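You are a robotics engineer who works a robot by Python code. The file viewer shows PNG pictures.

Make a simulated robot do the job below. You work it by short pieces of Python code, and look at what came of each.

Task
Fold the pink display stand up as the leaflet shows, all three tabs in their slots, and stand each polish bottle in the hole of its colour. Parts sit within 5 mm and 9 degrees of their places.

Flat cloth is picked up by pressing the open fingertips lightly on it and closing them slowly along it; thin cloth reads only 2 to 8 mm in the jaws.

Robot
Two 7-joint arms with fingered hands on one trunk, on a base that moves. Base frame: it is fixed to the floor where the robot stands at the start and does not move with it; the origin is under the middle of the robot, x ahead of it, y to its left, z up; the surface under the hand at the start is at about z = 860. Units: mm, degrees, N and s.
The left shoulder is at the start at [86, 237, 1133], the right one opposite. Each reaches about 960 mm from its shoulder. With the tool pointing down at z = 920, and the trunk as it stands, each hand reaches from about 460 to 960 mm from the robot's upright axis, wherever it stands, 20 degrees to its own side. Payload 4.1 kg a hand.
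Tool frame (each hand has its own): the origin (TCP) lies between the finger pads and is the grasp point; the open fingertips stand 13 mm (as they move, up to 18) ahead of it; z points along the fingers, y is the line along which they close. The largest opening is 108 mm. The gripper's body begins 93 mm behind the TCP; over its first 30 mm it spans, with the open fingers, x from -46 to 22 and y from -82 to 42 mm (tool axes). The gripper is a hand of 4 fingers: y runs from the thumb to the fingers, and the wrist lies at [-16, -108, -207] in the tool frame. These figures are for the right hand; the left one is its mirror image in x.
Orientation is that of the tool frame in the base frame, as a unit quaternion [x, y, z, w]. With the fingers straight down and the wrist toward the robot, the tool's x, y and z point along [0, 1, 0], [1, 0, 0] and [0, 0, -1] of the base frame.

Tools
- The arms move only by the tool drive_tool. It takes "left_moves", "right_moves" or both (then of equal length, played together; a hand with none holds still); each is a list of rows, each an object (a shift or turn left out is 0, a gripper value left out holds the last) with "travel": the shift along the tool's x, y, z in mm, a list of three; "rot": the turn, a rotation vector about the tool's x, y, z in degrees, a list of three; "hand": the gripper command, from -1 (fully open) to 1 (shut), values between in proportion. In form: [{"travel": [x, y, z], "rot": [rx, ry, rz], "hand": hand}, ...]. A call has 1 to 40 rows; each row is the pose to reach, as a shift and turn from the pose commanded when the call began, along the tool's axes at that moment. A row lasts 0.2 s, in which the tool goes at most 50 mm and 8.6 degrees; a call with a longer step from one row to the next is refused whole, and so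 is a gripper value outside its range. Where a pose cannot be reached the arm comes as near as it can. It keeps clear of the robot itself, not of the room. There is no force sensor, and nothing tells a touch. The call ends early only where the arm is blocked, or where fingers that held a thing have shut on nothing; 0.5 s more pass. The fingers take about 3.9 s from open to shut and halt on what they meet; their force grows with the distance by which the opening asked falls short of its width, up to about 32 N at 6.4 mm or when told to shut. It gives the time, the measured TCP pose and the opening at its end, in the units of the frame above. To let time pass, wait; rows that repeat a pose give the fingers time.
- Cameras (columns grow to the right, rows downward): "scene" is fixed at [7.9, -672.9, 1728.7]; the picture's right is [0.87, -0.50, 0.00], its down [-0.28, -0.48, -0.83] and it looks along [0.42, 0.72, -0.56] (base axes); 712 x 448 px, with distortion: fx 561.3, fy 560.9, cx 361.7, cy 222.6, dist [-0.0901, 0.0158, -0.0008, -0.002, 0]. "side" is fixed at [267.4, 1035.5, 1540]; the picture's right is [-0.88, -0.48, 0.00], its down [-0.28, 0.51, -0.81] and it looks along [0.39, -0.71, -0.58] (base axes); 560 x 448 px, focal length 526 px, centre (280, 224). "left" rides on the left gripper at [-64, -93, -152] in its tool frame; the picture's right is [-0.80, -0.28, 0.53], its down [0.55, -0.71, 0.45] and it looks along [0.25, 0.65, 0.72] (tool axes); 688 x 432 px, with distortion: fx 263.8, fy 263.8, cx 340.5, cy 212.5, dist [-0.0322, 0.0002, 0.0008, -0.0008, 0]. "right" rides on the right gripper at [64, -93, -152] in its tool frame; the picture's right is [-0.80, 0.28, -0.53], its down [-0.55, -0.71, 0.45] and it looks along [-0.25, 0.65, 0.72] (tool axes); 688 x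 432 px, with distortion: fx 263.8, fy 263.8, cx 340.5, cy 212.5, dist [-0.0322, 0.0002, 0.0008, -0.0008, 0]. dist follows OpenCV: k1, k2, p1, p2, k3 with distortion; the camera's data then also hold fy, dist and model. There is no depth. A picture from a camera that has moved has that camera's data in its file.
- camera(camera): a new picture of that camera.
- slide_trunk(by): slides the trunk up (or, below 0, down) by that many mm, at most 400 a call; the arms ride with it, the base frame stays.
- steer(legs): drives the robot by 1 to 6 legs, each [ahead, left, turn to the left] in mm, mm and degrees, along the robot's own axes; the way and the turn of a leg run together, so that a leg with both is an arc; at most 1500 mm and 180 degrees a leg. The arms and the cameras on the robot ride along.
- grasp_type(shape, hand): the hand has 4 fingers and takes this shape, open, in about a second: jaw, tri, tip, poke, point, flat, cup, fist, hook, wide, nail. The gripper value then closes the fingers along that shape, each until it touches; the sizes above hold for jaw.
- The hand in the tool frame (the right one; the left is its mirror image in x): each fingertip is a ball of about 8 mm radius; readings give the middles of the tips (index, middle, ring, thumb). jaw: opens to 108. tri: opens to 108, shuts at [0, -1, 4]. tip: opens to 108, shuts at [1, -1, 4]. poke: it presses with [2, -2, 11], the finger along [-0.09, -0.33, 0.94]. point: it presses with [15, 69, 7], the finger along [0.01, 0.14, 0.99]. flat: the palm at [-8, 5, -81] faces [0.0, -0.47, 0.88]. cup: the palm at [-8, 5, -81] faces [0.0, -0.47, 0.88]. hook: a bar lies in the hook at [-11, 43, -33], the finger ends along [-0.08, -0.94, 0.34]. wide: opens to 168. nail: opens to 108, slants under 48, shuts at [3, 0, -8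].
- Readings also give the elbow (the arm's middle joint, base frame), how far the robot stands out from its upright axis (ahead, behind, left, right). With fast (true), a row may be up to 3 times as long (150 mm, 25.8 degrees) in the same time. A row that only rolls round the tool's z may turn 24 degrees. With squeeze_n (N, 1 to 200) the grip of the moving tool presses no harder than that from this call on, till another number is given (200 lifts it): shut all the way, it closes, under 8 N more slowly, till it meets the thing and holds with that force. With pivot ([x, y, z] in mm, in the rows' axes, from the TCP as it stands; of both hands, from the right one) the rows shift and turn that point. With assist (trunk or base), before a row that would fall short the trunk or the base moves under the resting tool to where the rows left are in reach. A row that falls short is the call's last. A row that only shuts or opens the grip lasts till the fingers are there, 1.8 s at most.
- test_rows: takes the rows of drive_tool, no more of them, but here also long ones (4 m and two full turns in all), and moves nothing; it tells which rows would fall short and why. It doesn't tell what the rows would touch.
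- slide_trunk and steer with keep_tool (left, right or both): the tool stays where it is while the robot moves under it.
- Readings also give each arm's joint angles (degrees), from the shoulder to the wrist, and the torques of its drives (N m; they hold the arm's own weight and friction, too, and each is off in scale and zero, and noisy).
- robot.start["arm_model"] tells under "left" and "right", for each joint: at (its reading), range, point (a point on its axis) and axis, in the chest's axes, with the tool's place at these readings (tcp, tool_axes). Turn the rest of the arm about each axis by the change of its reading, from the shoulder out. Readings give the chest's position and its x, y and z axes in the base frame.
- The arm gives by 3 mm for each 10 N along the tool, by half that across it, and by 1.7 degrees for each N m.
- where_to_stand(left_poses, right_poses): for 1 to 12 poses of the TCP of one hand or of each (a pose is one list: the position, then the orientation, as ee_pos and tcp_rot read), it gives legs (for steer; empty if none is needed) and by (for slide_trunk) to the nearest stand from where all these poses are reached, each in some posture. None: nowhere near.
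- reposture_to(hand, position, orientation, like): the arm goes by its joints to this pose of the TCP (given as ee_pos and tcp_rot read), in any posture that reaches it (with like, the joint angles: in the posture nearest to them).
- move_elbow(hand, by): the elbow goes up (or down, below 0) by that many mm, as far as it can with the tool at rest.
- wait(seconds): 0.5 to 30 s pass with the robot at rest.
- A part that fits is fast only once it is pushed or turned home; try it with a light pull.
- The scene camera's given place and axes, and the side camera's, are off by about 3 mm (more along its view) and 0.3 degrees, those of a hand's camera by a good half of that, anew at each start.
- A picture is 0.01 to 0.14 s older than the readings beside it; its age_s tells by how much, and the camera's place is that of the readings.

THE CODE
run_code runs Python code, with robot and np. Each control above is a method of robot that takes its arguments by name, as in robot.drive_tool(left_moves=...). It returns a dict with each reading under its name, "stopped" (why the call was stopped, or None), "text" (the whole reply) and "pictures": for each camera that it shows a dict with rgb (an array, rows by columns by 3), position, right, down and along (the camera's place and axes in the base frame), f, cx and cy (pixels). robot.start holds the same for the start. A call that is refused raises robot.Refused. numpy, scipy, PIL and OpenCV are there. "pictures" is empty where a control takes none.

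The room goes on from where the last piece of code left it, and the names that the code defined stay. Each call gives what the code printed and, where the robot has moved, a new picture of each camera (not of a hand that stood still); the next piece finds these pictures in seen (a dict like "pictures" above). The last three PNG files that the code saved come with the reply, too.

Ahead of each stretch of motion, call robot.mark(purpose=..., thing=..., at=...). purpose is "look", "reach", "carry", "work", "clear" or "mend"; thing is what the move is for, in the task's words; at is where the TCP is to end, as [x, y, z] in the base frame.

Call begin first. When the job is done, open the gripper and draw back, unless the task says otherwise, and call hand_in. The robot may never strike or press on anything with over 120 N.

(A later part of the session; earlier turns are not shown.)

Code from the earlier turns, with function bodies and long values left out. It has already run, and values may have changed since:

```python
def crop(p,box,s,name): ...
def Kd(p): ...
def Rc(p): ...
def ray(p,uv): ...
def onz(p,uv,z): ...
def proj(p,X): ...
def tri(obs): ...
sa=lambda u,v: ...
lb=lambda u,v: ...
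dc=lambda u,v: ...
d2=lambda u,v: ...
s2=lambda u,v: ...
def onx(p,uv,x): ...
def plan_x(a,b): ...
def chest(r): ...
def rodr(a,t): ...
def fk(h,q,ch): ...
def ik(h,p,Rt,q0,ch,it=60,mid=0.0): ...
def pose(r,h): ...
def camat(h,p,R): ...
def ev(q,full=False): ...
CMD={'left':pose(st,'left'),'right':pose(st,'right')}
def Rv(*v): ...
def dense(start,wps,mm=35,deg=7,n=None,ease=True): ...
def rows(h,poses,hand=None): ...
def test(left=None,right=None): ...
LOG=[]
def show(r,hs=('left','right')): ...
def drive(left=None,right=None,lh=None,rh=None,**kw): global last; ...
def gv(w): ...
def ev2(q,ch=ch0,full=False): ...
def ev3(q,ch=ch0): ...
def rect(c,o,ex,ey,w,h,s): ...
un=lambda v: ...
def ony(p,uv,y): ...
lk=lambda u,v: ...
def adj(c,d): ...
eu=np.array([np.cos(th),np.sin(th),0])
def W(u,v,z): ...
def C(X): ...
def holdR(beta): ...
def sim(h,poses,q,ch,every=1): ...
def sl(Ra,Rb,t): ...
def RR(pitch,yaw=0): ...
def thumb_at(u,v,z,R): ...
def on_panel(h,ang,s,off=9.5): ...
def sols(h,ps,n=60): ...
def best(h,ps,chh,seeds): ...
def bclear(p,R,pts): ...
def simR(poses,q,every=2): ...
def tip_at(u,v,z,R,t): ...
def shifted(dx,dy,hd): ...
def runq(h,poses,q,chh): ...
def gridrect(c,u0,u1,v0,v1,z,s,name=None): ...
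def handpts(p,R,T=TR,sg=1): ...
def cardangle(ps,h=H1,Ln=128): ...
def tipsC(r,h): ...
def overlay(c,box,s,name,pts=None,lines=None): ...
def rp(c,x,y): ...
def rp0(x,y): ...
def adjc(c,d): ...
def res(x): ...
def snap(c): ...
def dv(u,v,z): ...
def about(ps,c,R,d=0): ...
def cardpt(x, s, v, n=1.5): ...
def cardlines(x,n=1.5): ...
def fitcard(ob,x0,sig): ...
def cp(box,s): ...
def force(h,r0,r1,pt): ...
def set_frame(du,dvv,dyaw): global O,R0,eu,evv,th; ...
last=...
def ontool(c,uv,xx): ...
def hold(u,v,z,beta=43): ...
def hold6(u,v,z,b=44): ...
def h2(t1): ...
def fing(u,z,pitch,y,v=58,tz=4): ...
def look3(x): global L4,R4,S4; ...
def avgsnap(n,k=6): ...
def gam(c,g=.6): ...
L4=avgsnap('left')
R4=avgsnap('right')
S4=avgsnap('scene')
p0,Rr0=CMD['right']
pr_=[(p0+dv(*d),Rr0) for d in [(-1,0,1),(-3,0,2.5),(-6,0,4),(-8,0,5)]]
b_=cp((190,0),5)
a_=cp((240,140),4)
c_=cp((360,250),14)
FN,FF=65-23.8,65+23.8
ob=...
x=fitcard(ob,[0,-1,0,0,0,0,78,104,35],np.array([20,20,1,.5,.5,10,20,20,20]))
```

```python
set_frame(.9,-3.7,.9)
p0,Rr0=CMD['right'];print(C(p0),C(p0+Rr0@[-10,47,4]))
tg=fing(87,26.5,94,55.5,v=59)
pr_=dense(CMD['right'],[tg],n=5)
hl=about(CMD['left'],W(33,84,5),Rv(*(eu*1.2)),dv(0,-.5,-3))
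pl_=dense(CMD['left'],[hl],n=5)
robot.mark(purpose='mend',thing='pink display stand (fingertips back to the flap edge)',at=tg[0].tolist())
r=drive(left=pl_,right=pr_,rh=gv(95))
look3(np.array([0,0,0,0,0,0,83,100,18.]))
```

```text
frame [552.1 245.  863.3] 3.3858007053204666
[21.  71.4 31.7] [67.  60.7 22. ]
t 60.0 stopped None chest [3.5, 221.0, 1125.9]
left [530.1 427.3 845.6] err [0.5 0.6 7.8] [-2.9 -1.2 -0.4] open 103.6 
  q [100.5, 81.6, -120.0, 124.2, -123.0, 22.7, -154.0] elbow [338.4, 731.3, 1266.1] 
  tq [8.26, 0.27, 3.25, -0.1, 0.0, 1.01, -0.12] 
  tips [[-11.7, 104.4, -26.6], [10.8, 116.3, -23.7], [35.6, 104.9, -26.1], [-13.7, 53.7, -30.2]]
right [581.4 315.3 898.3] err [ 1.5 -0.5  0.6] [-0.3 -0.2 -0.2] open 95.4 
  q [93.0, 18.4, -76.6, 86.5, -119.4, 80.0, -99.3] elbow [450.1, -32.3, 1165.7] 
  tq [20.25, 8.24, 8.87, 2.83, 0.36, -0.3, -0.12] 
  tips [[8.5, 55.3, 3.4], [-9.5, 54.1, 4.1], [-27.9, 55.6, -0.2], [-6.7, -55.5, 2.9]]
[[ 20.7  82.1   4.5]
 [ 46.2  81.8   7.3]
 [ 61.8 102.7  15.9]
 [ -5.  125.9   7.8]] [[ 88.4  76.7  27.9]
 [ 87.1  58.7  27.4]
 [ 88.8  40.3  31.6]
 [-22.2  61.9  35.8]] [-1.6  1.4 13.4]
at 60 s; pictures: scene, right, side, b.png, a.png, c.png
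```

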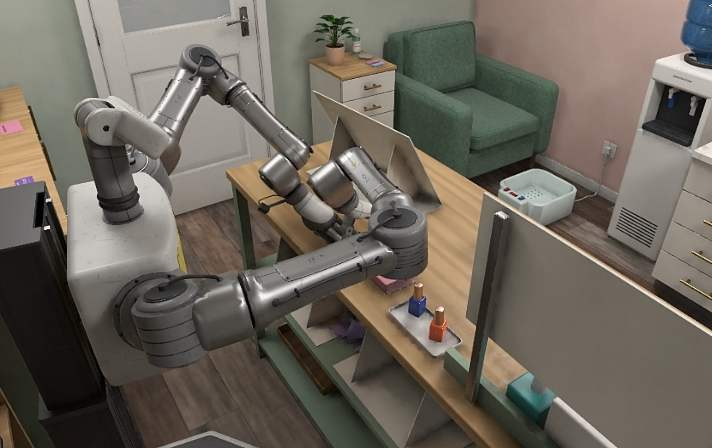

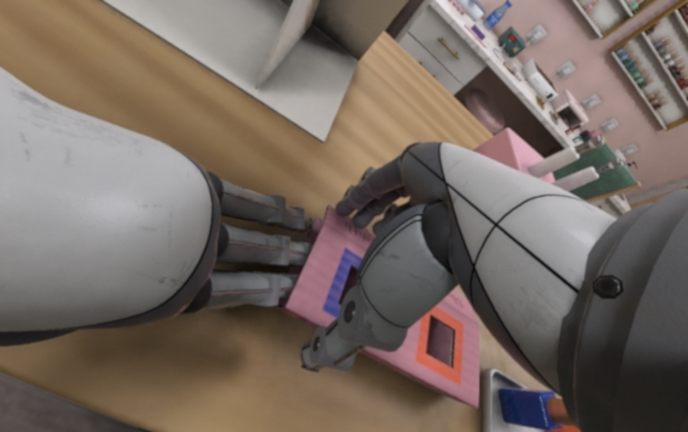

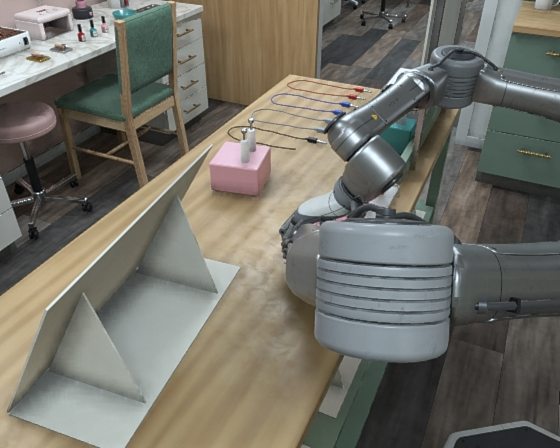

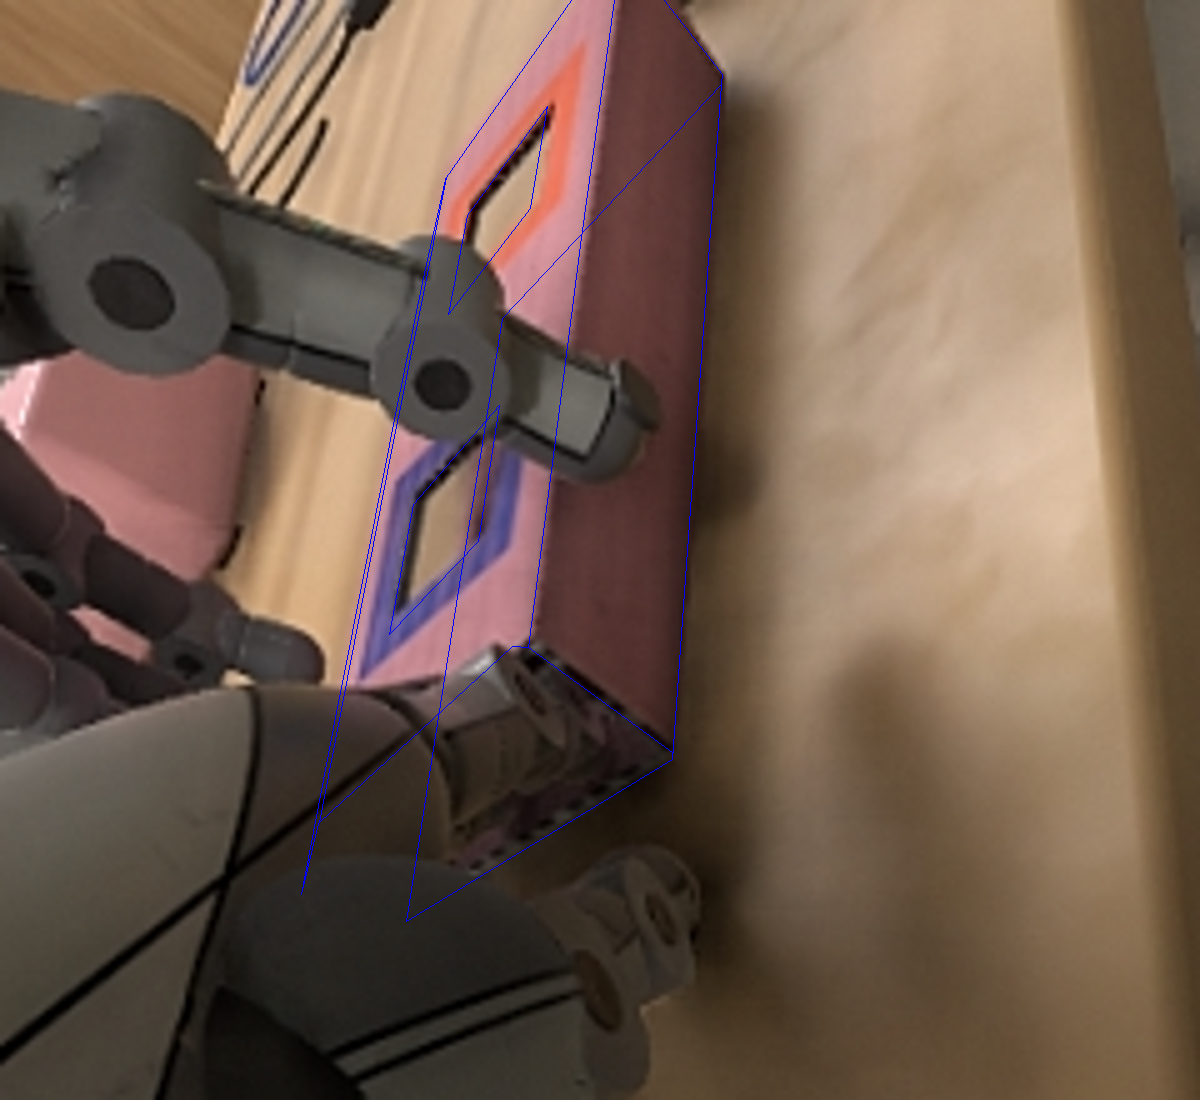

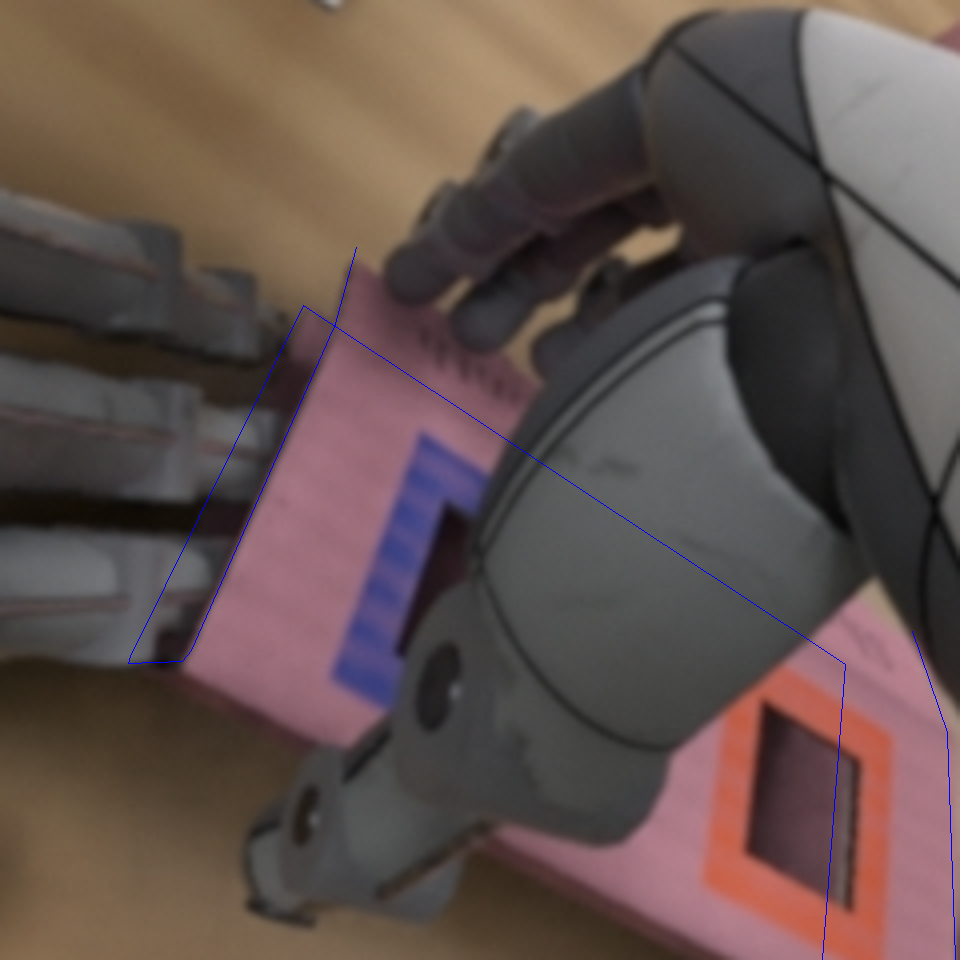

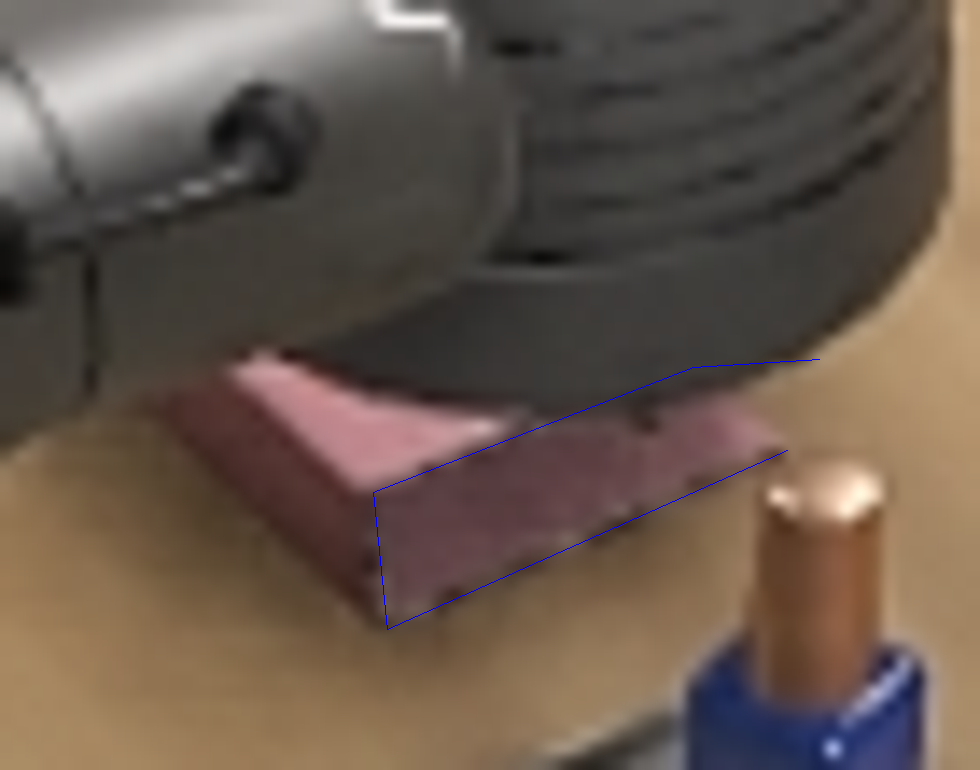

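```python
wp=[fing(80,20,95,55.5,59),fing(74,15,96,55.5,59),fing(68,14.5,97,55.5,59)]
pr_=dense(CMD['right'],wp,n=8)
robot.mark(purpose='work',thing='pink display stand (fold 3: tabs to the slots)',at=pr_[-1][0].tolist())
r=drive(right=pr_)
look3(np.array([0,0,0,0,0,0,75,102,69.]))
print(force('right',LOG[-2][1],last,W(75,65,15)))
```

```text
t 62.1 stopped None chest [5.0, 221.4, 1124.6]
right [566.1 314.4 889.9] err [ 4.7 -0.3  1.4] [ 0.2 -0.8  0.2] open 95.9 
  q [91.5, 18.5, -75.7, 88.0, -118.5, 81.1, -99.2] elbow [450.6, -37.5, 1157.7] 
  tq [17.64, 4.04, 8.28, 4.92, 2.36, -0.32, -0.27] 
  tips [[9.3, 56.8, 4.8], [-10.6, 56.2, 3.9], [-27.9, 55.6, -0.2], [-6.7, -55.5, 2.9]]
[[ 18.9  81.3   4.1]
 [ 44.4  82.3   3.8]
 [ 60.  101.6  15.7]
 [ -7.2 124.5   7.4]] [[ 74.   77.9  15.7]
 [ 73.6  58.   16.6]
 [ 73.5  40.7  20.7]
 [-37.4  61.6  29.7]] [-3.2  1.8 12.9]
[ 5.5 -2.3  3.7]
at 62 s; pictures: scene, right, left, side, b.png, a.png, c.png
```

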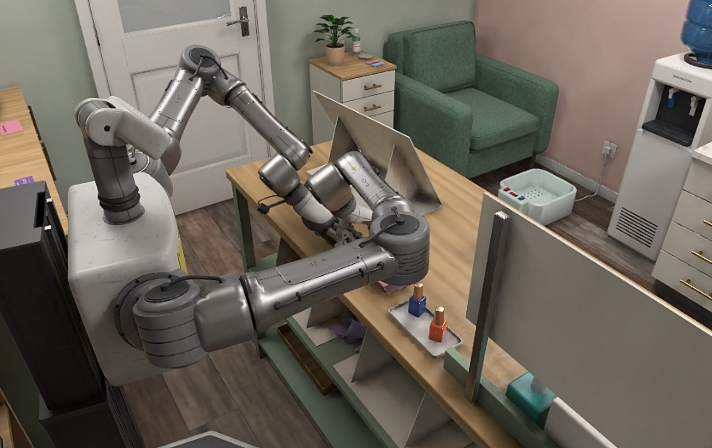

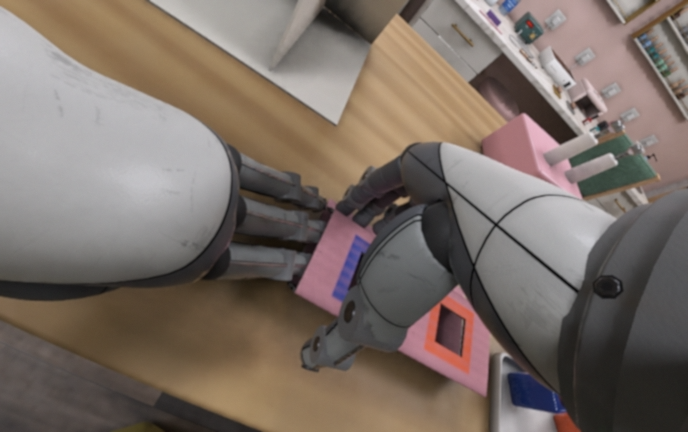

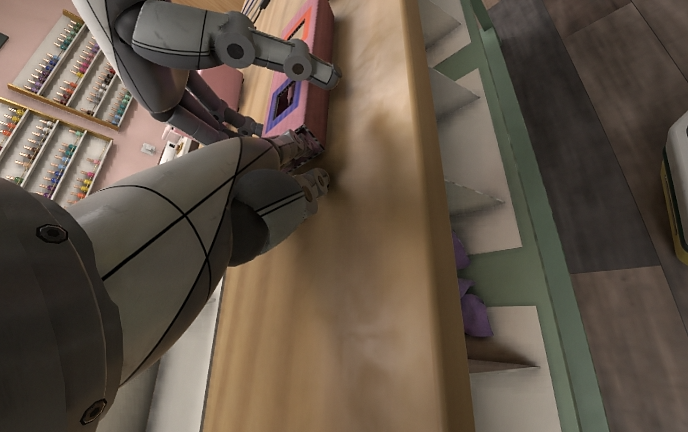

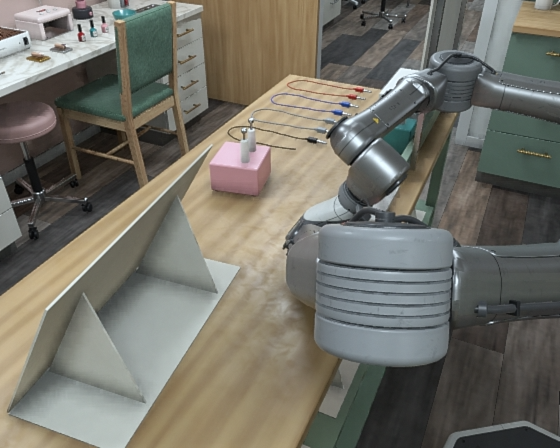

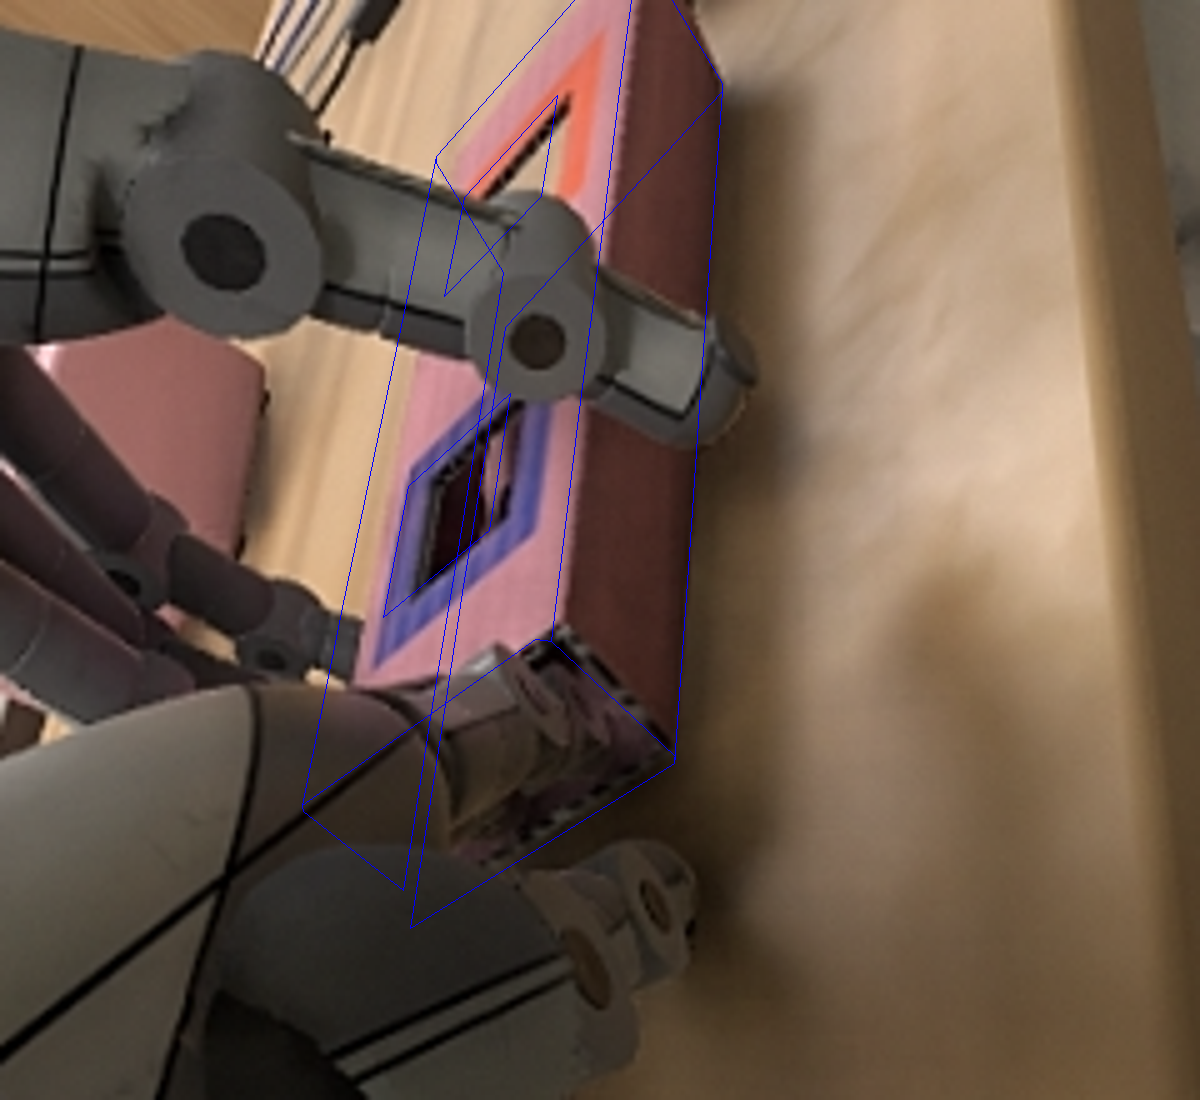

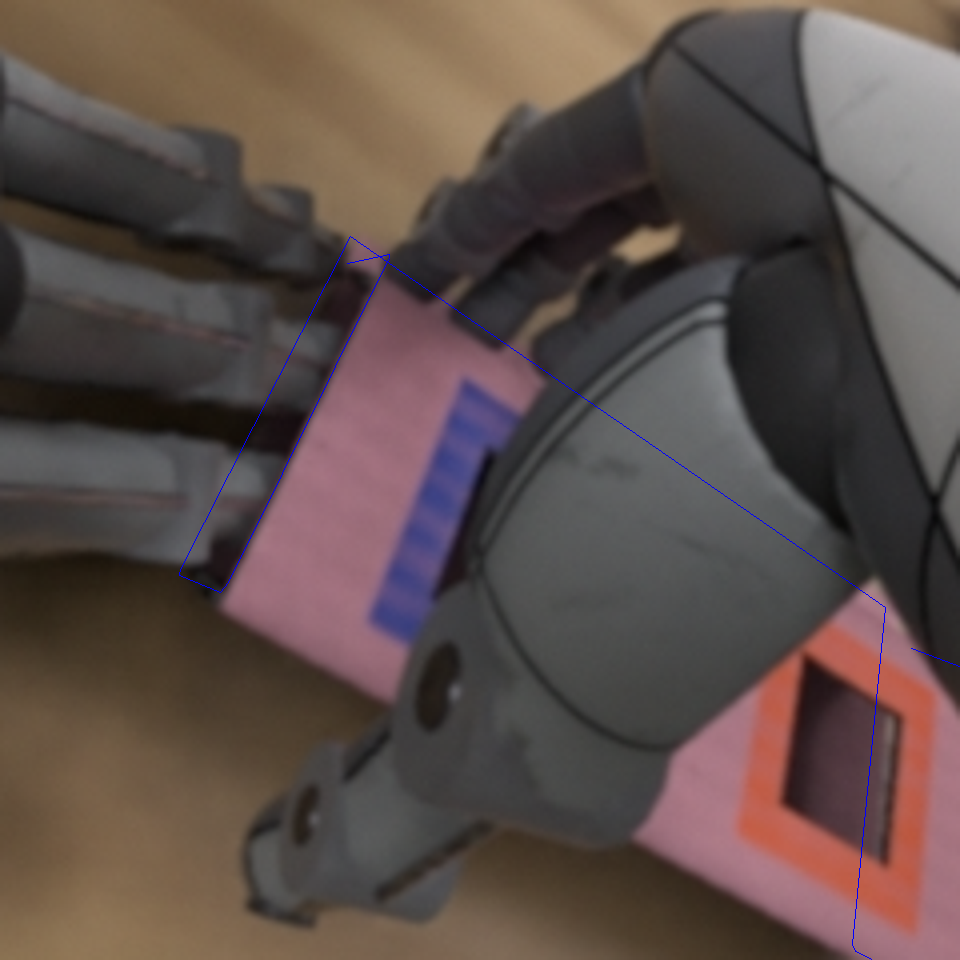

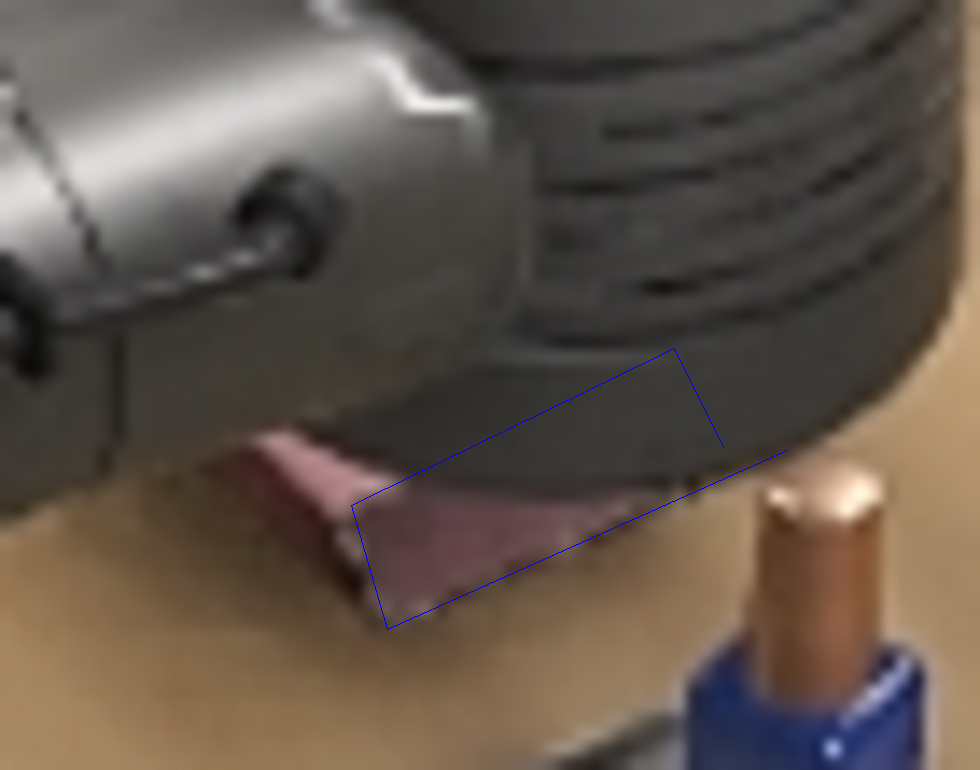

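```python
ob=[(L4,(FN,65.8,-1.5),b_(536,532)),(L4,(FF,65.8,-1.5),b_(373,671)),(L4,(FF,18.2,-1.5),b_(410,466)),(L4,(FN,-65.8,-1.5),b_(604,33)),(L4,(.01,90,-1.5),b_(677,750)),(L4,(.01,-90,-1.5),b_(723,85)),(L4,(32,90,-1.5),b_(570,622)),
(R4,(FF,65.8,-1.5),a_(464,375)),(R4,(FN,65.8,-1.5),a_(366,622)),(R4,(FN,-18.2,-1.5),a_(736,835)),(R4,(FN,-65.8,-1.5),a_(917,936)),(R4,(FF,-65.8,-1.5),a_(940,688))]
x=fitcard(ob,[0,0,0,0,0,0,66,112,60],np.array([20,20,1,.5,.5,10,20,20,20]))
print([cardpt(x,s,60,0)[[0,2]].round(1).tolist() for s in (-84.5,-66.4,0,32,98.3,131)])
def slotlines(x):
    ls=[]
    for c in (60,0,-60):
        ls.append([cardpt(x,-66.4+a*2.5,c+b*16.3) for a,b in[(1,1),(1,-1),(-1,-1),(-1,1),(1,1)]])
        ls.append([cardpt(x,s,c+b) for s,b in[(128,30),(128,15.5),(131,14),(131,-14),(128,-15.5),(128,-30)]])
    return ls
L4=avgsnap('left');R4=avgsnap('right')
crop(gam(L4,.55),(265,72,305,128),18,'a.png');overlay(gam(L4,.55),(265,72,305,128),18,'b.png',None,slotlines(x));crop(gam(R4,.6),(425,295,480,365),14,'c.png')
```

```text
[-0.4, -0.4, 0.4, -0.1, 0.0, 0.3, 69.4, 108.0, 60.0] res [-0.8, -0.1, -1.0, -1.0, -1.2, 0.8, -1.3, -0.4, 0.2, 0.4, -0.5, -0.9, 0.5, 1.5, 0.1, 2.6, 0.7, 0.5, 0.7, -0.4, -1.7, -1.7, -1.3, 2.0]
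[[83.8, -1.2], [65.7, -1.2], [-0.7, -1.2], [-12.0, 28.7], [54.3, 31.6], [71.8, 4.1]]
at 62 s; pictures: a.png, b.png, c.png
```

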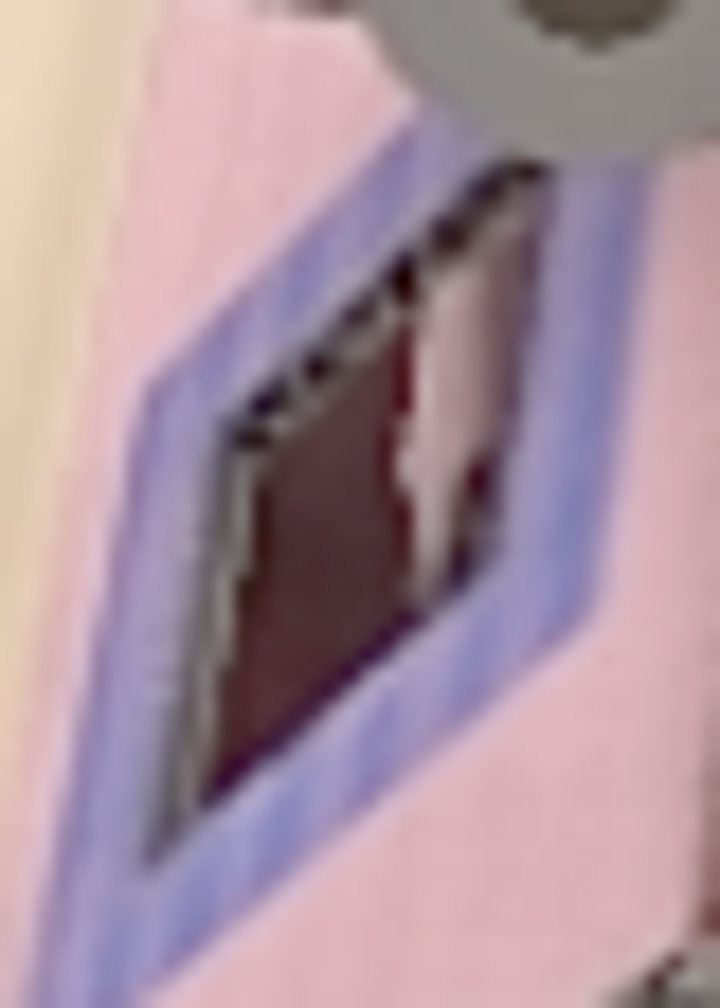

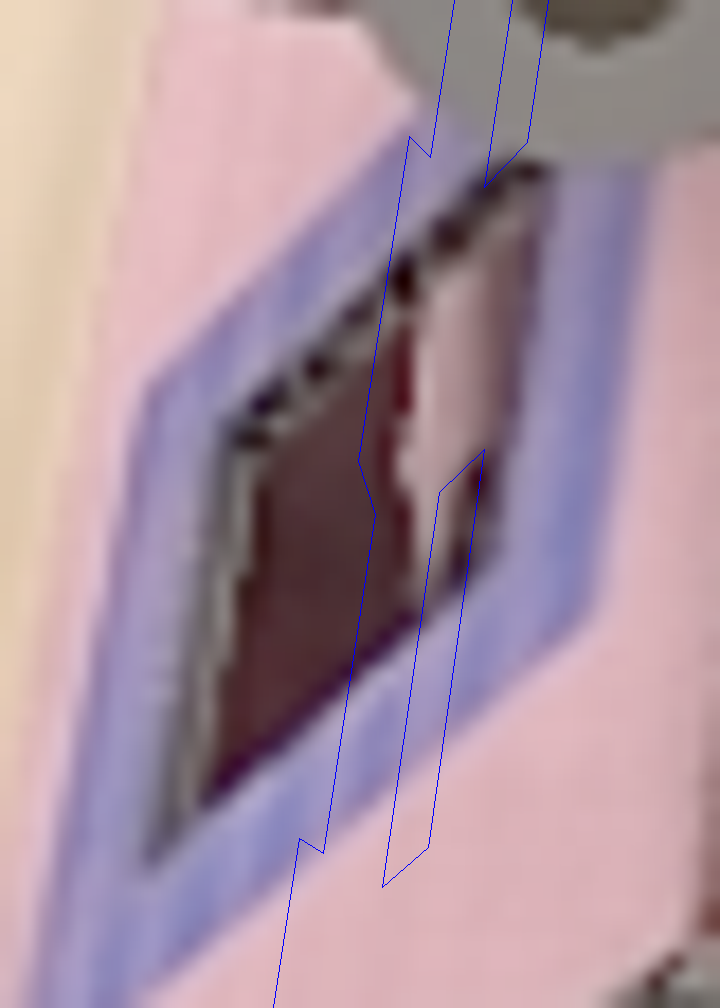

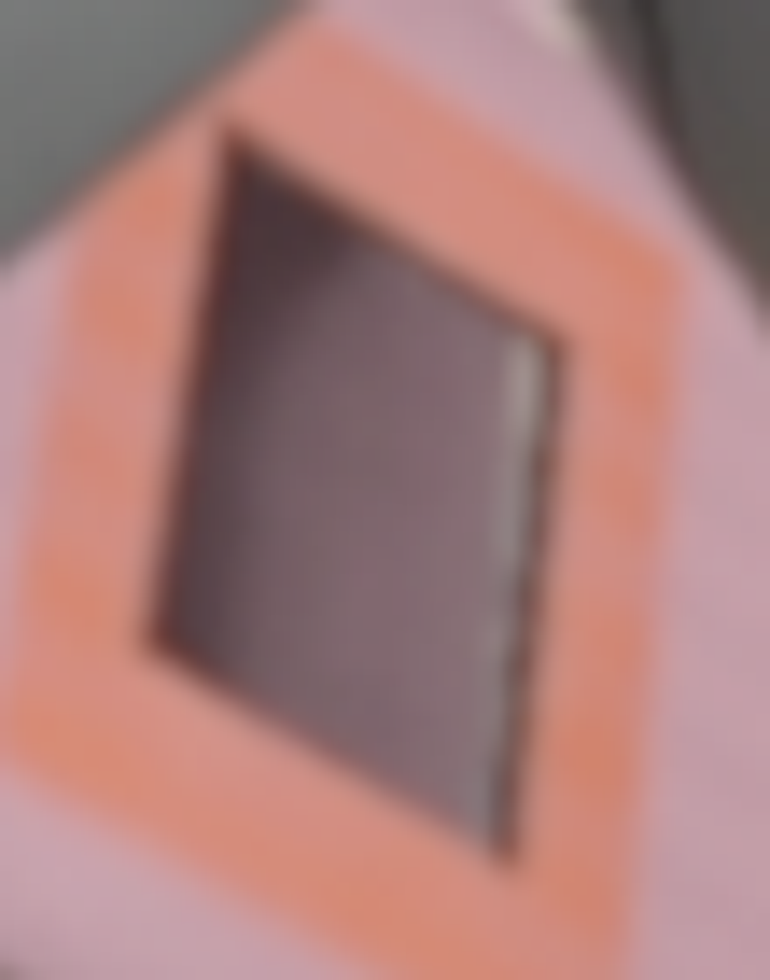

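```python
p0,Rr0=CMD['right']
pr_=[(p0+dv(*d),Rr0) for d in [(.5,0,.3),(1.5,0,.6),(2,0,.8)]]
robot.mark(purpose='work',thing='pink display stand (fold 3: square the tab flap)',at=pr_[-1][0].tolist())
r=drive(right=pr_,rh=gv(60),squeeze_n=200)
look3(np.array([0,0,0,0,0,0,66,107,82.]))
print(force('right',LOG[-3][1],last,W(75,65,15)))
```

```text
t 68.3 stopped None chest [4.5, 221.2, 1124.6]
right [565.9 314.8 890.4] err [ 2.5 -0.   1.1] [-0.  -0.6  0.1] open 82.6 
  q [91.6, 18.3, -75.6, 87.7, -118.3, 81.2, -99.5] elbow [451.0, -37.2, 1156.0] 
  tq [17.81, 4.45, 8.13, 3.97, 1.52, -0.47, -0.16] 
  tips [[8.9, 56.3, 3.7], [-10.0, 57.2, 3.3], [-28.4, 53.5, 0.2], [-3.9, -40.4, 3.4]]
[[ 19.8  81.3   3.9]
 [ 46.7  82.6   4.3]
 [ 61.5 100.6  16.6]
 [ -5.4 123.6   8.1]] [[ 73.4  77.8  17.1]
 [ 74.4  58.9  17.4]
 [ 71.1  40.5  21. ]
 [-22.6  64.9  28.2]] [-1.8  0.1 12.2]
[ 2.4 -3.3  4.8]
at 69 s; pictures: scene, right, left, side, b.png, a.png, c.png
```

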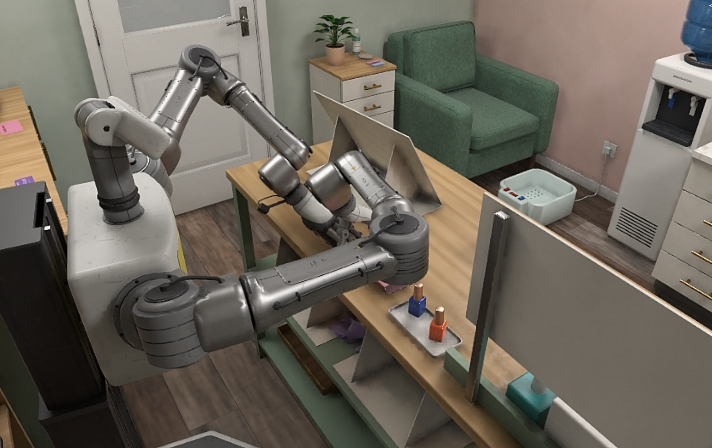

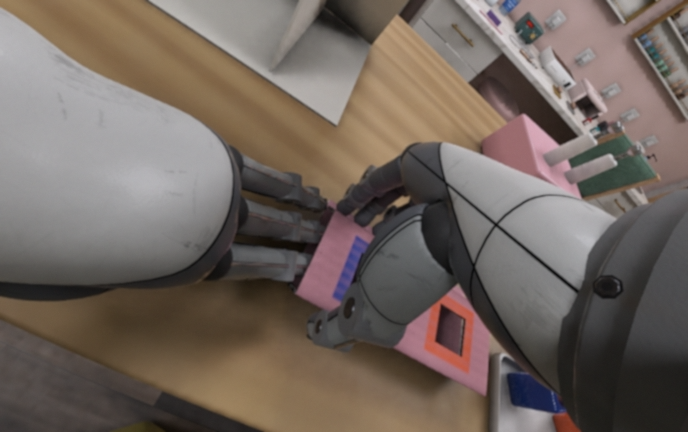

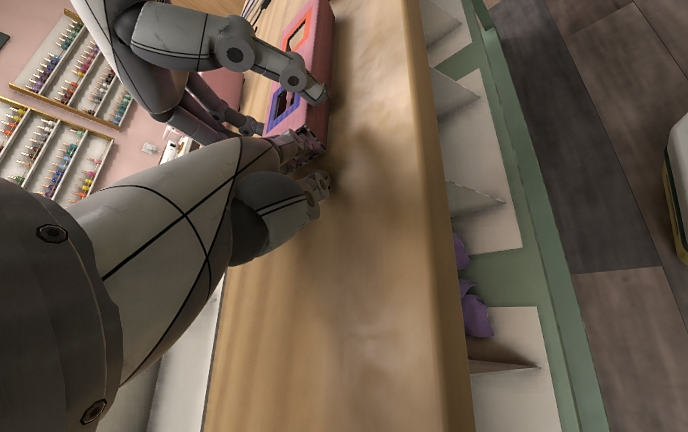

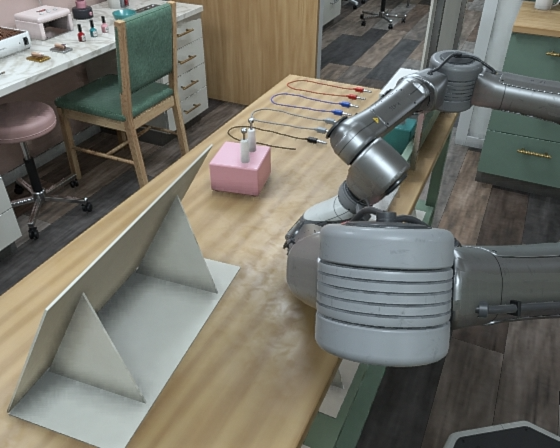

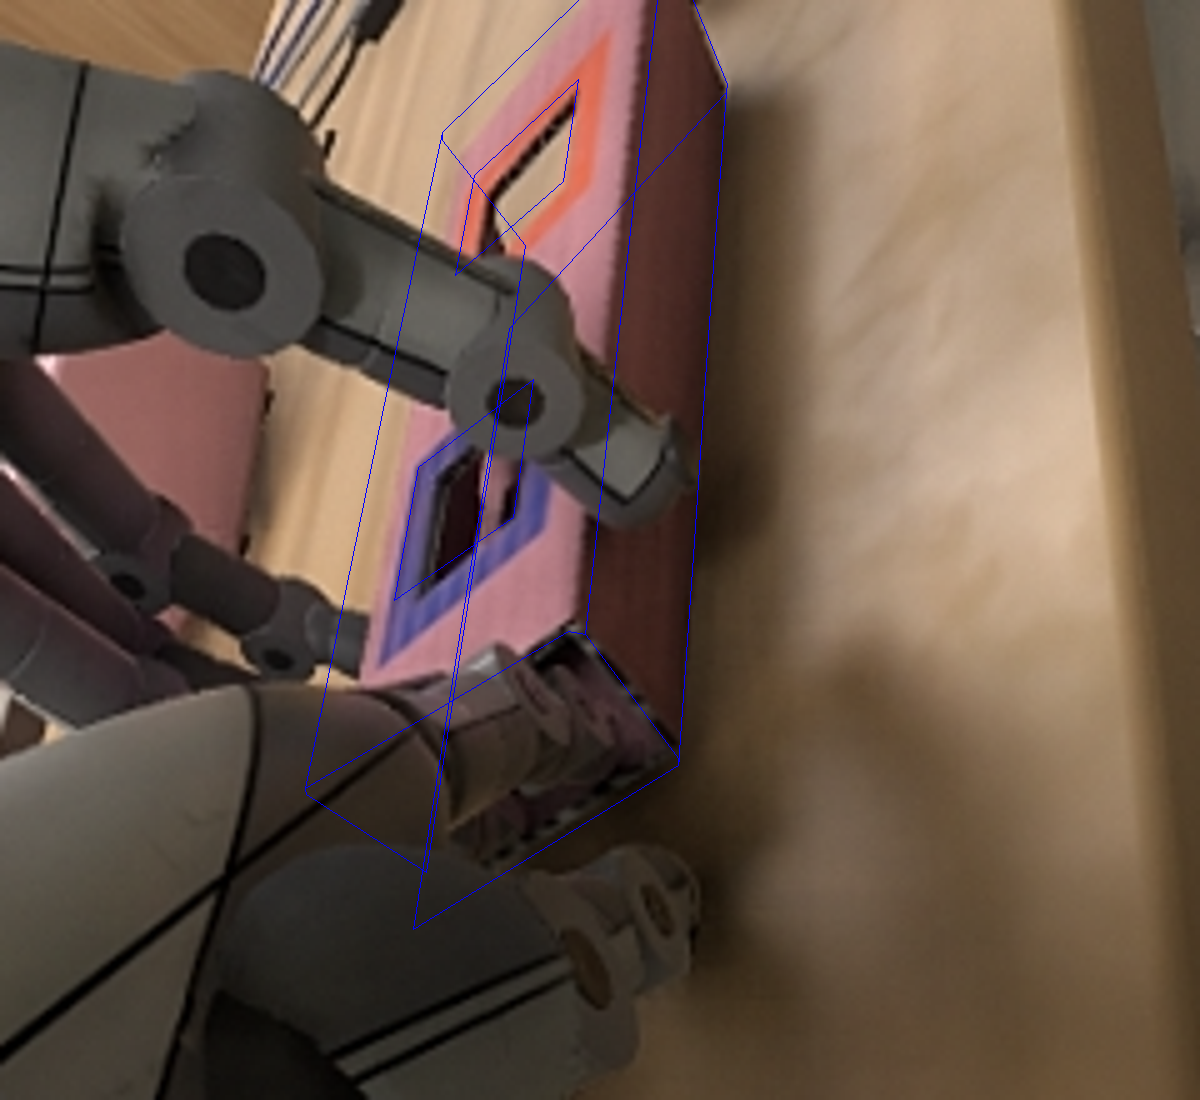

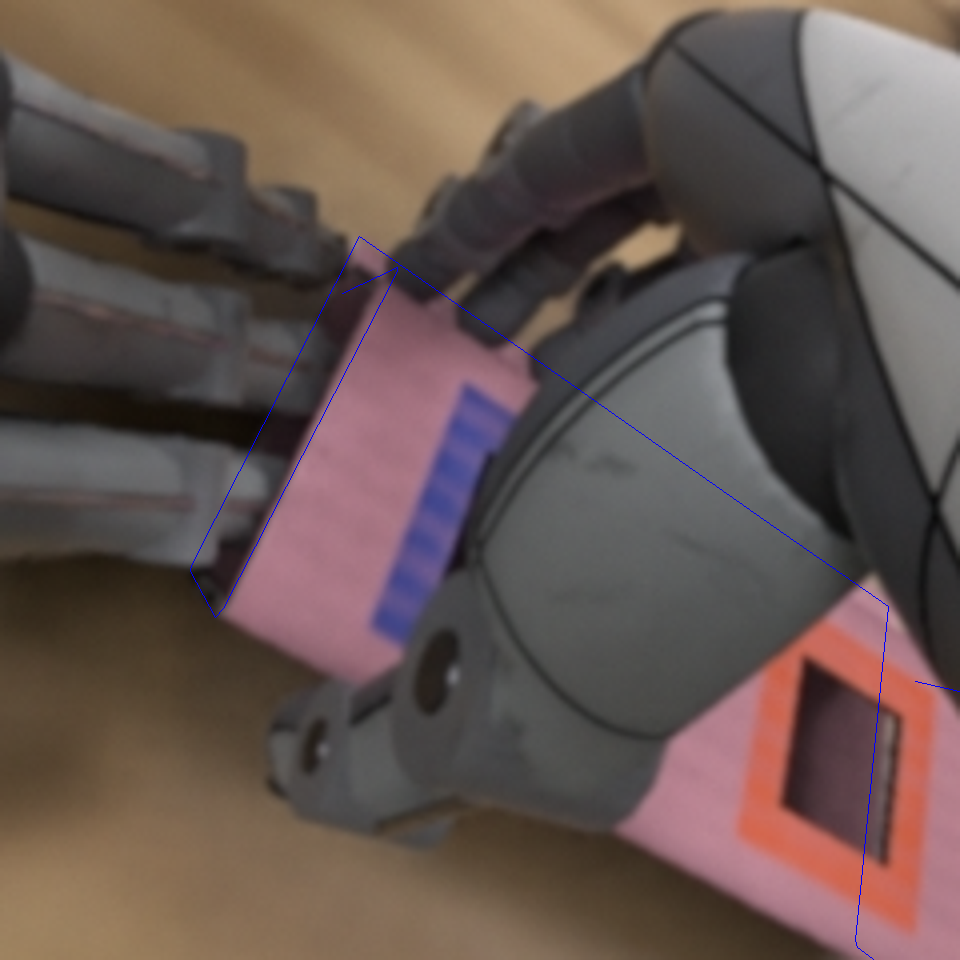

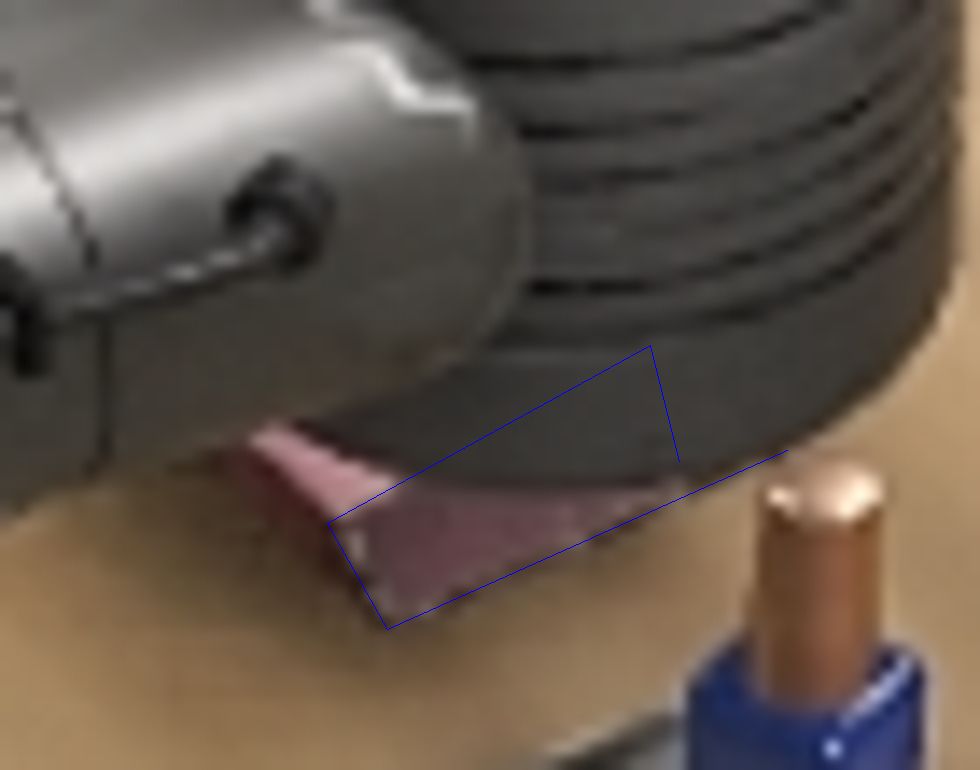

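```python
p0,Rr0=CMD['right']
pr_=dense(CMD['right'],[(p0+dv(-10.5,0,-1),Rr0)],n=6)
robot.mark(purpose='work',thing='pink display stand (fold 3: square the tab flap)',at=pr_[-1][0].tolist())
r=drive(right=pr_,rh=1)
look3(np.array([0,0,0,0,0,0,62,112,80.]))
print(force('right',LOG[-4][1],last,W(75,65,15)))
```

```text
t 74.9 stopped None chest [5.0, 221.5, 1124.6]
right [556.8 314.5 890.2] err [3.9 0.3 1.9] [ 0.1 -0.5  0.1] open 84.2 
  q [91.6, 18.6, -75.8, 89.6, -118.6, 81.7, -98.0] elbow [449.6, -39.1, 1157.2] 
  tq [17.53, 4.4, 8.21, 4.98, 2.36, -0.29, -0.19] 
  tips [[9.2, 56.9, 3.9], [-9.9, 58.9, 3.2], [-27.7, 55.0, 0.3], [-3.9, -40.4, 3.4]]
[[ 19.3  80.8   3.7]
 [ 46.2  81.8   5.5]
 [ 61.6 101.   16.3]
 [ -4.9 123.4   8.9]] [[ 64.9  78.4  16.6]
 [ 67.   59.3  17.1]
 [ 63.5  41.5  20.4]
 [-31.7  65.1  28.1]] [-2.5  1.4 12.6]
[ 5.7 -1.6  3.5]
at 75 s; pictures: scene, right, left, side, b.png, a.png, c.png
```

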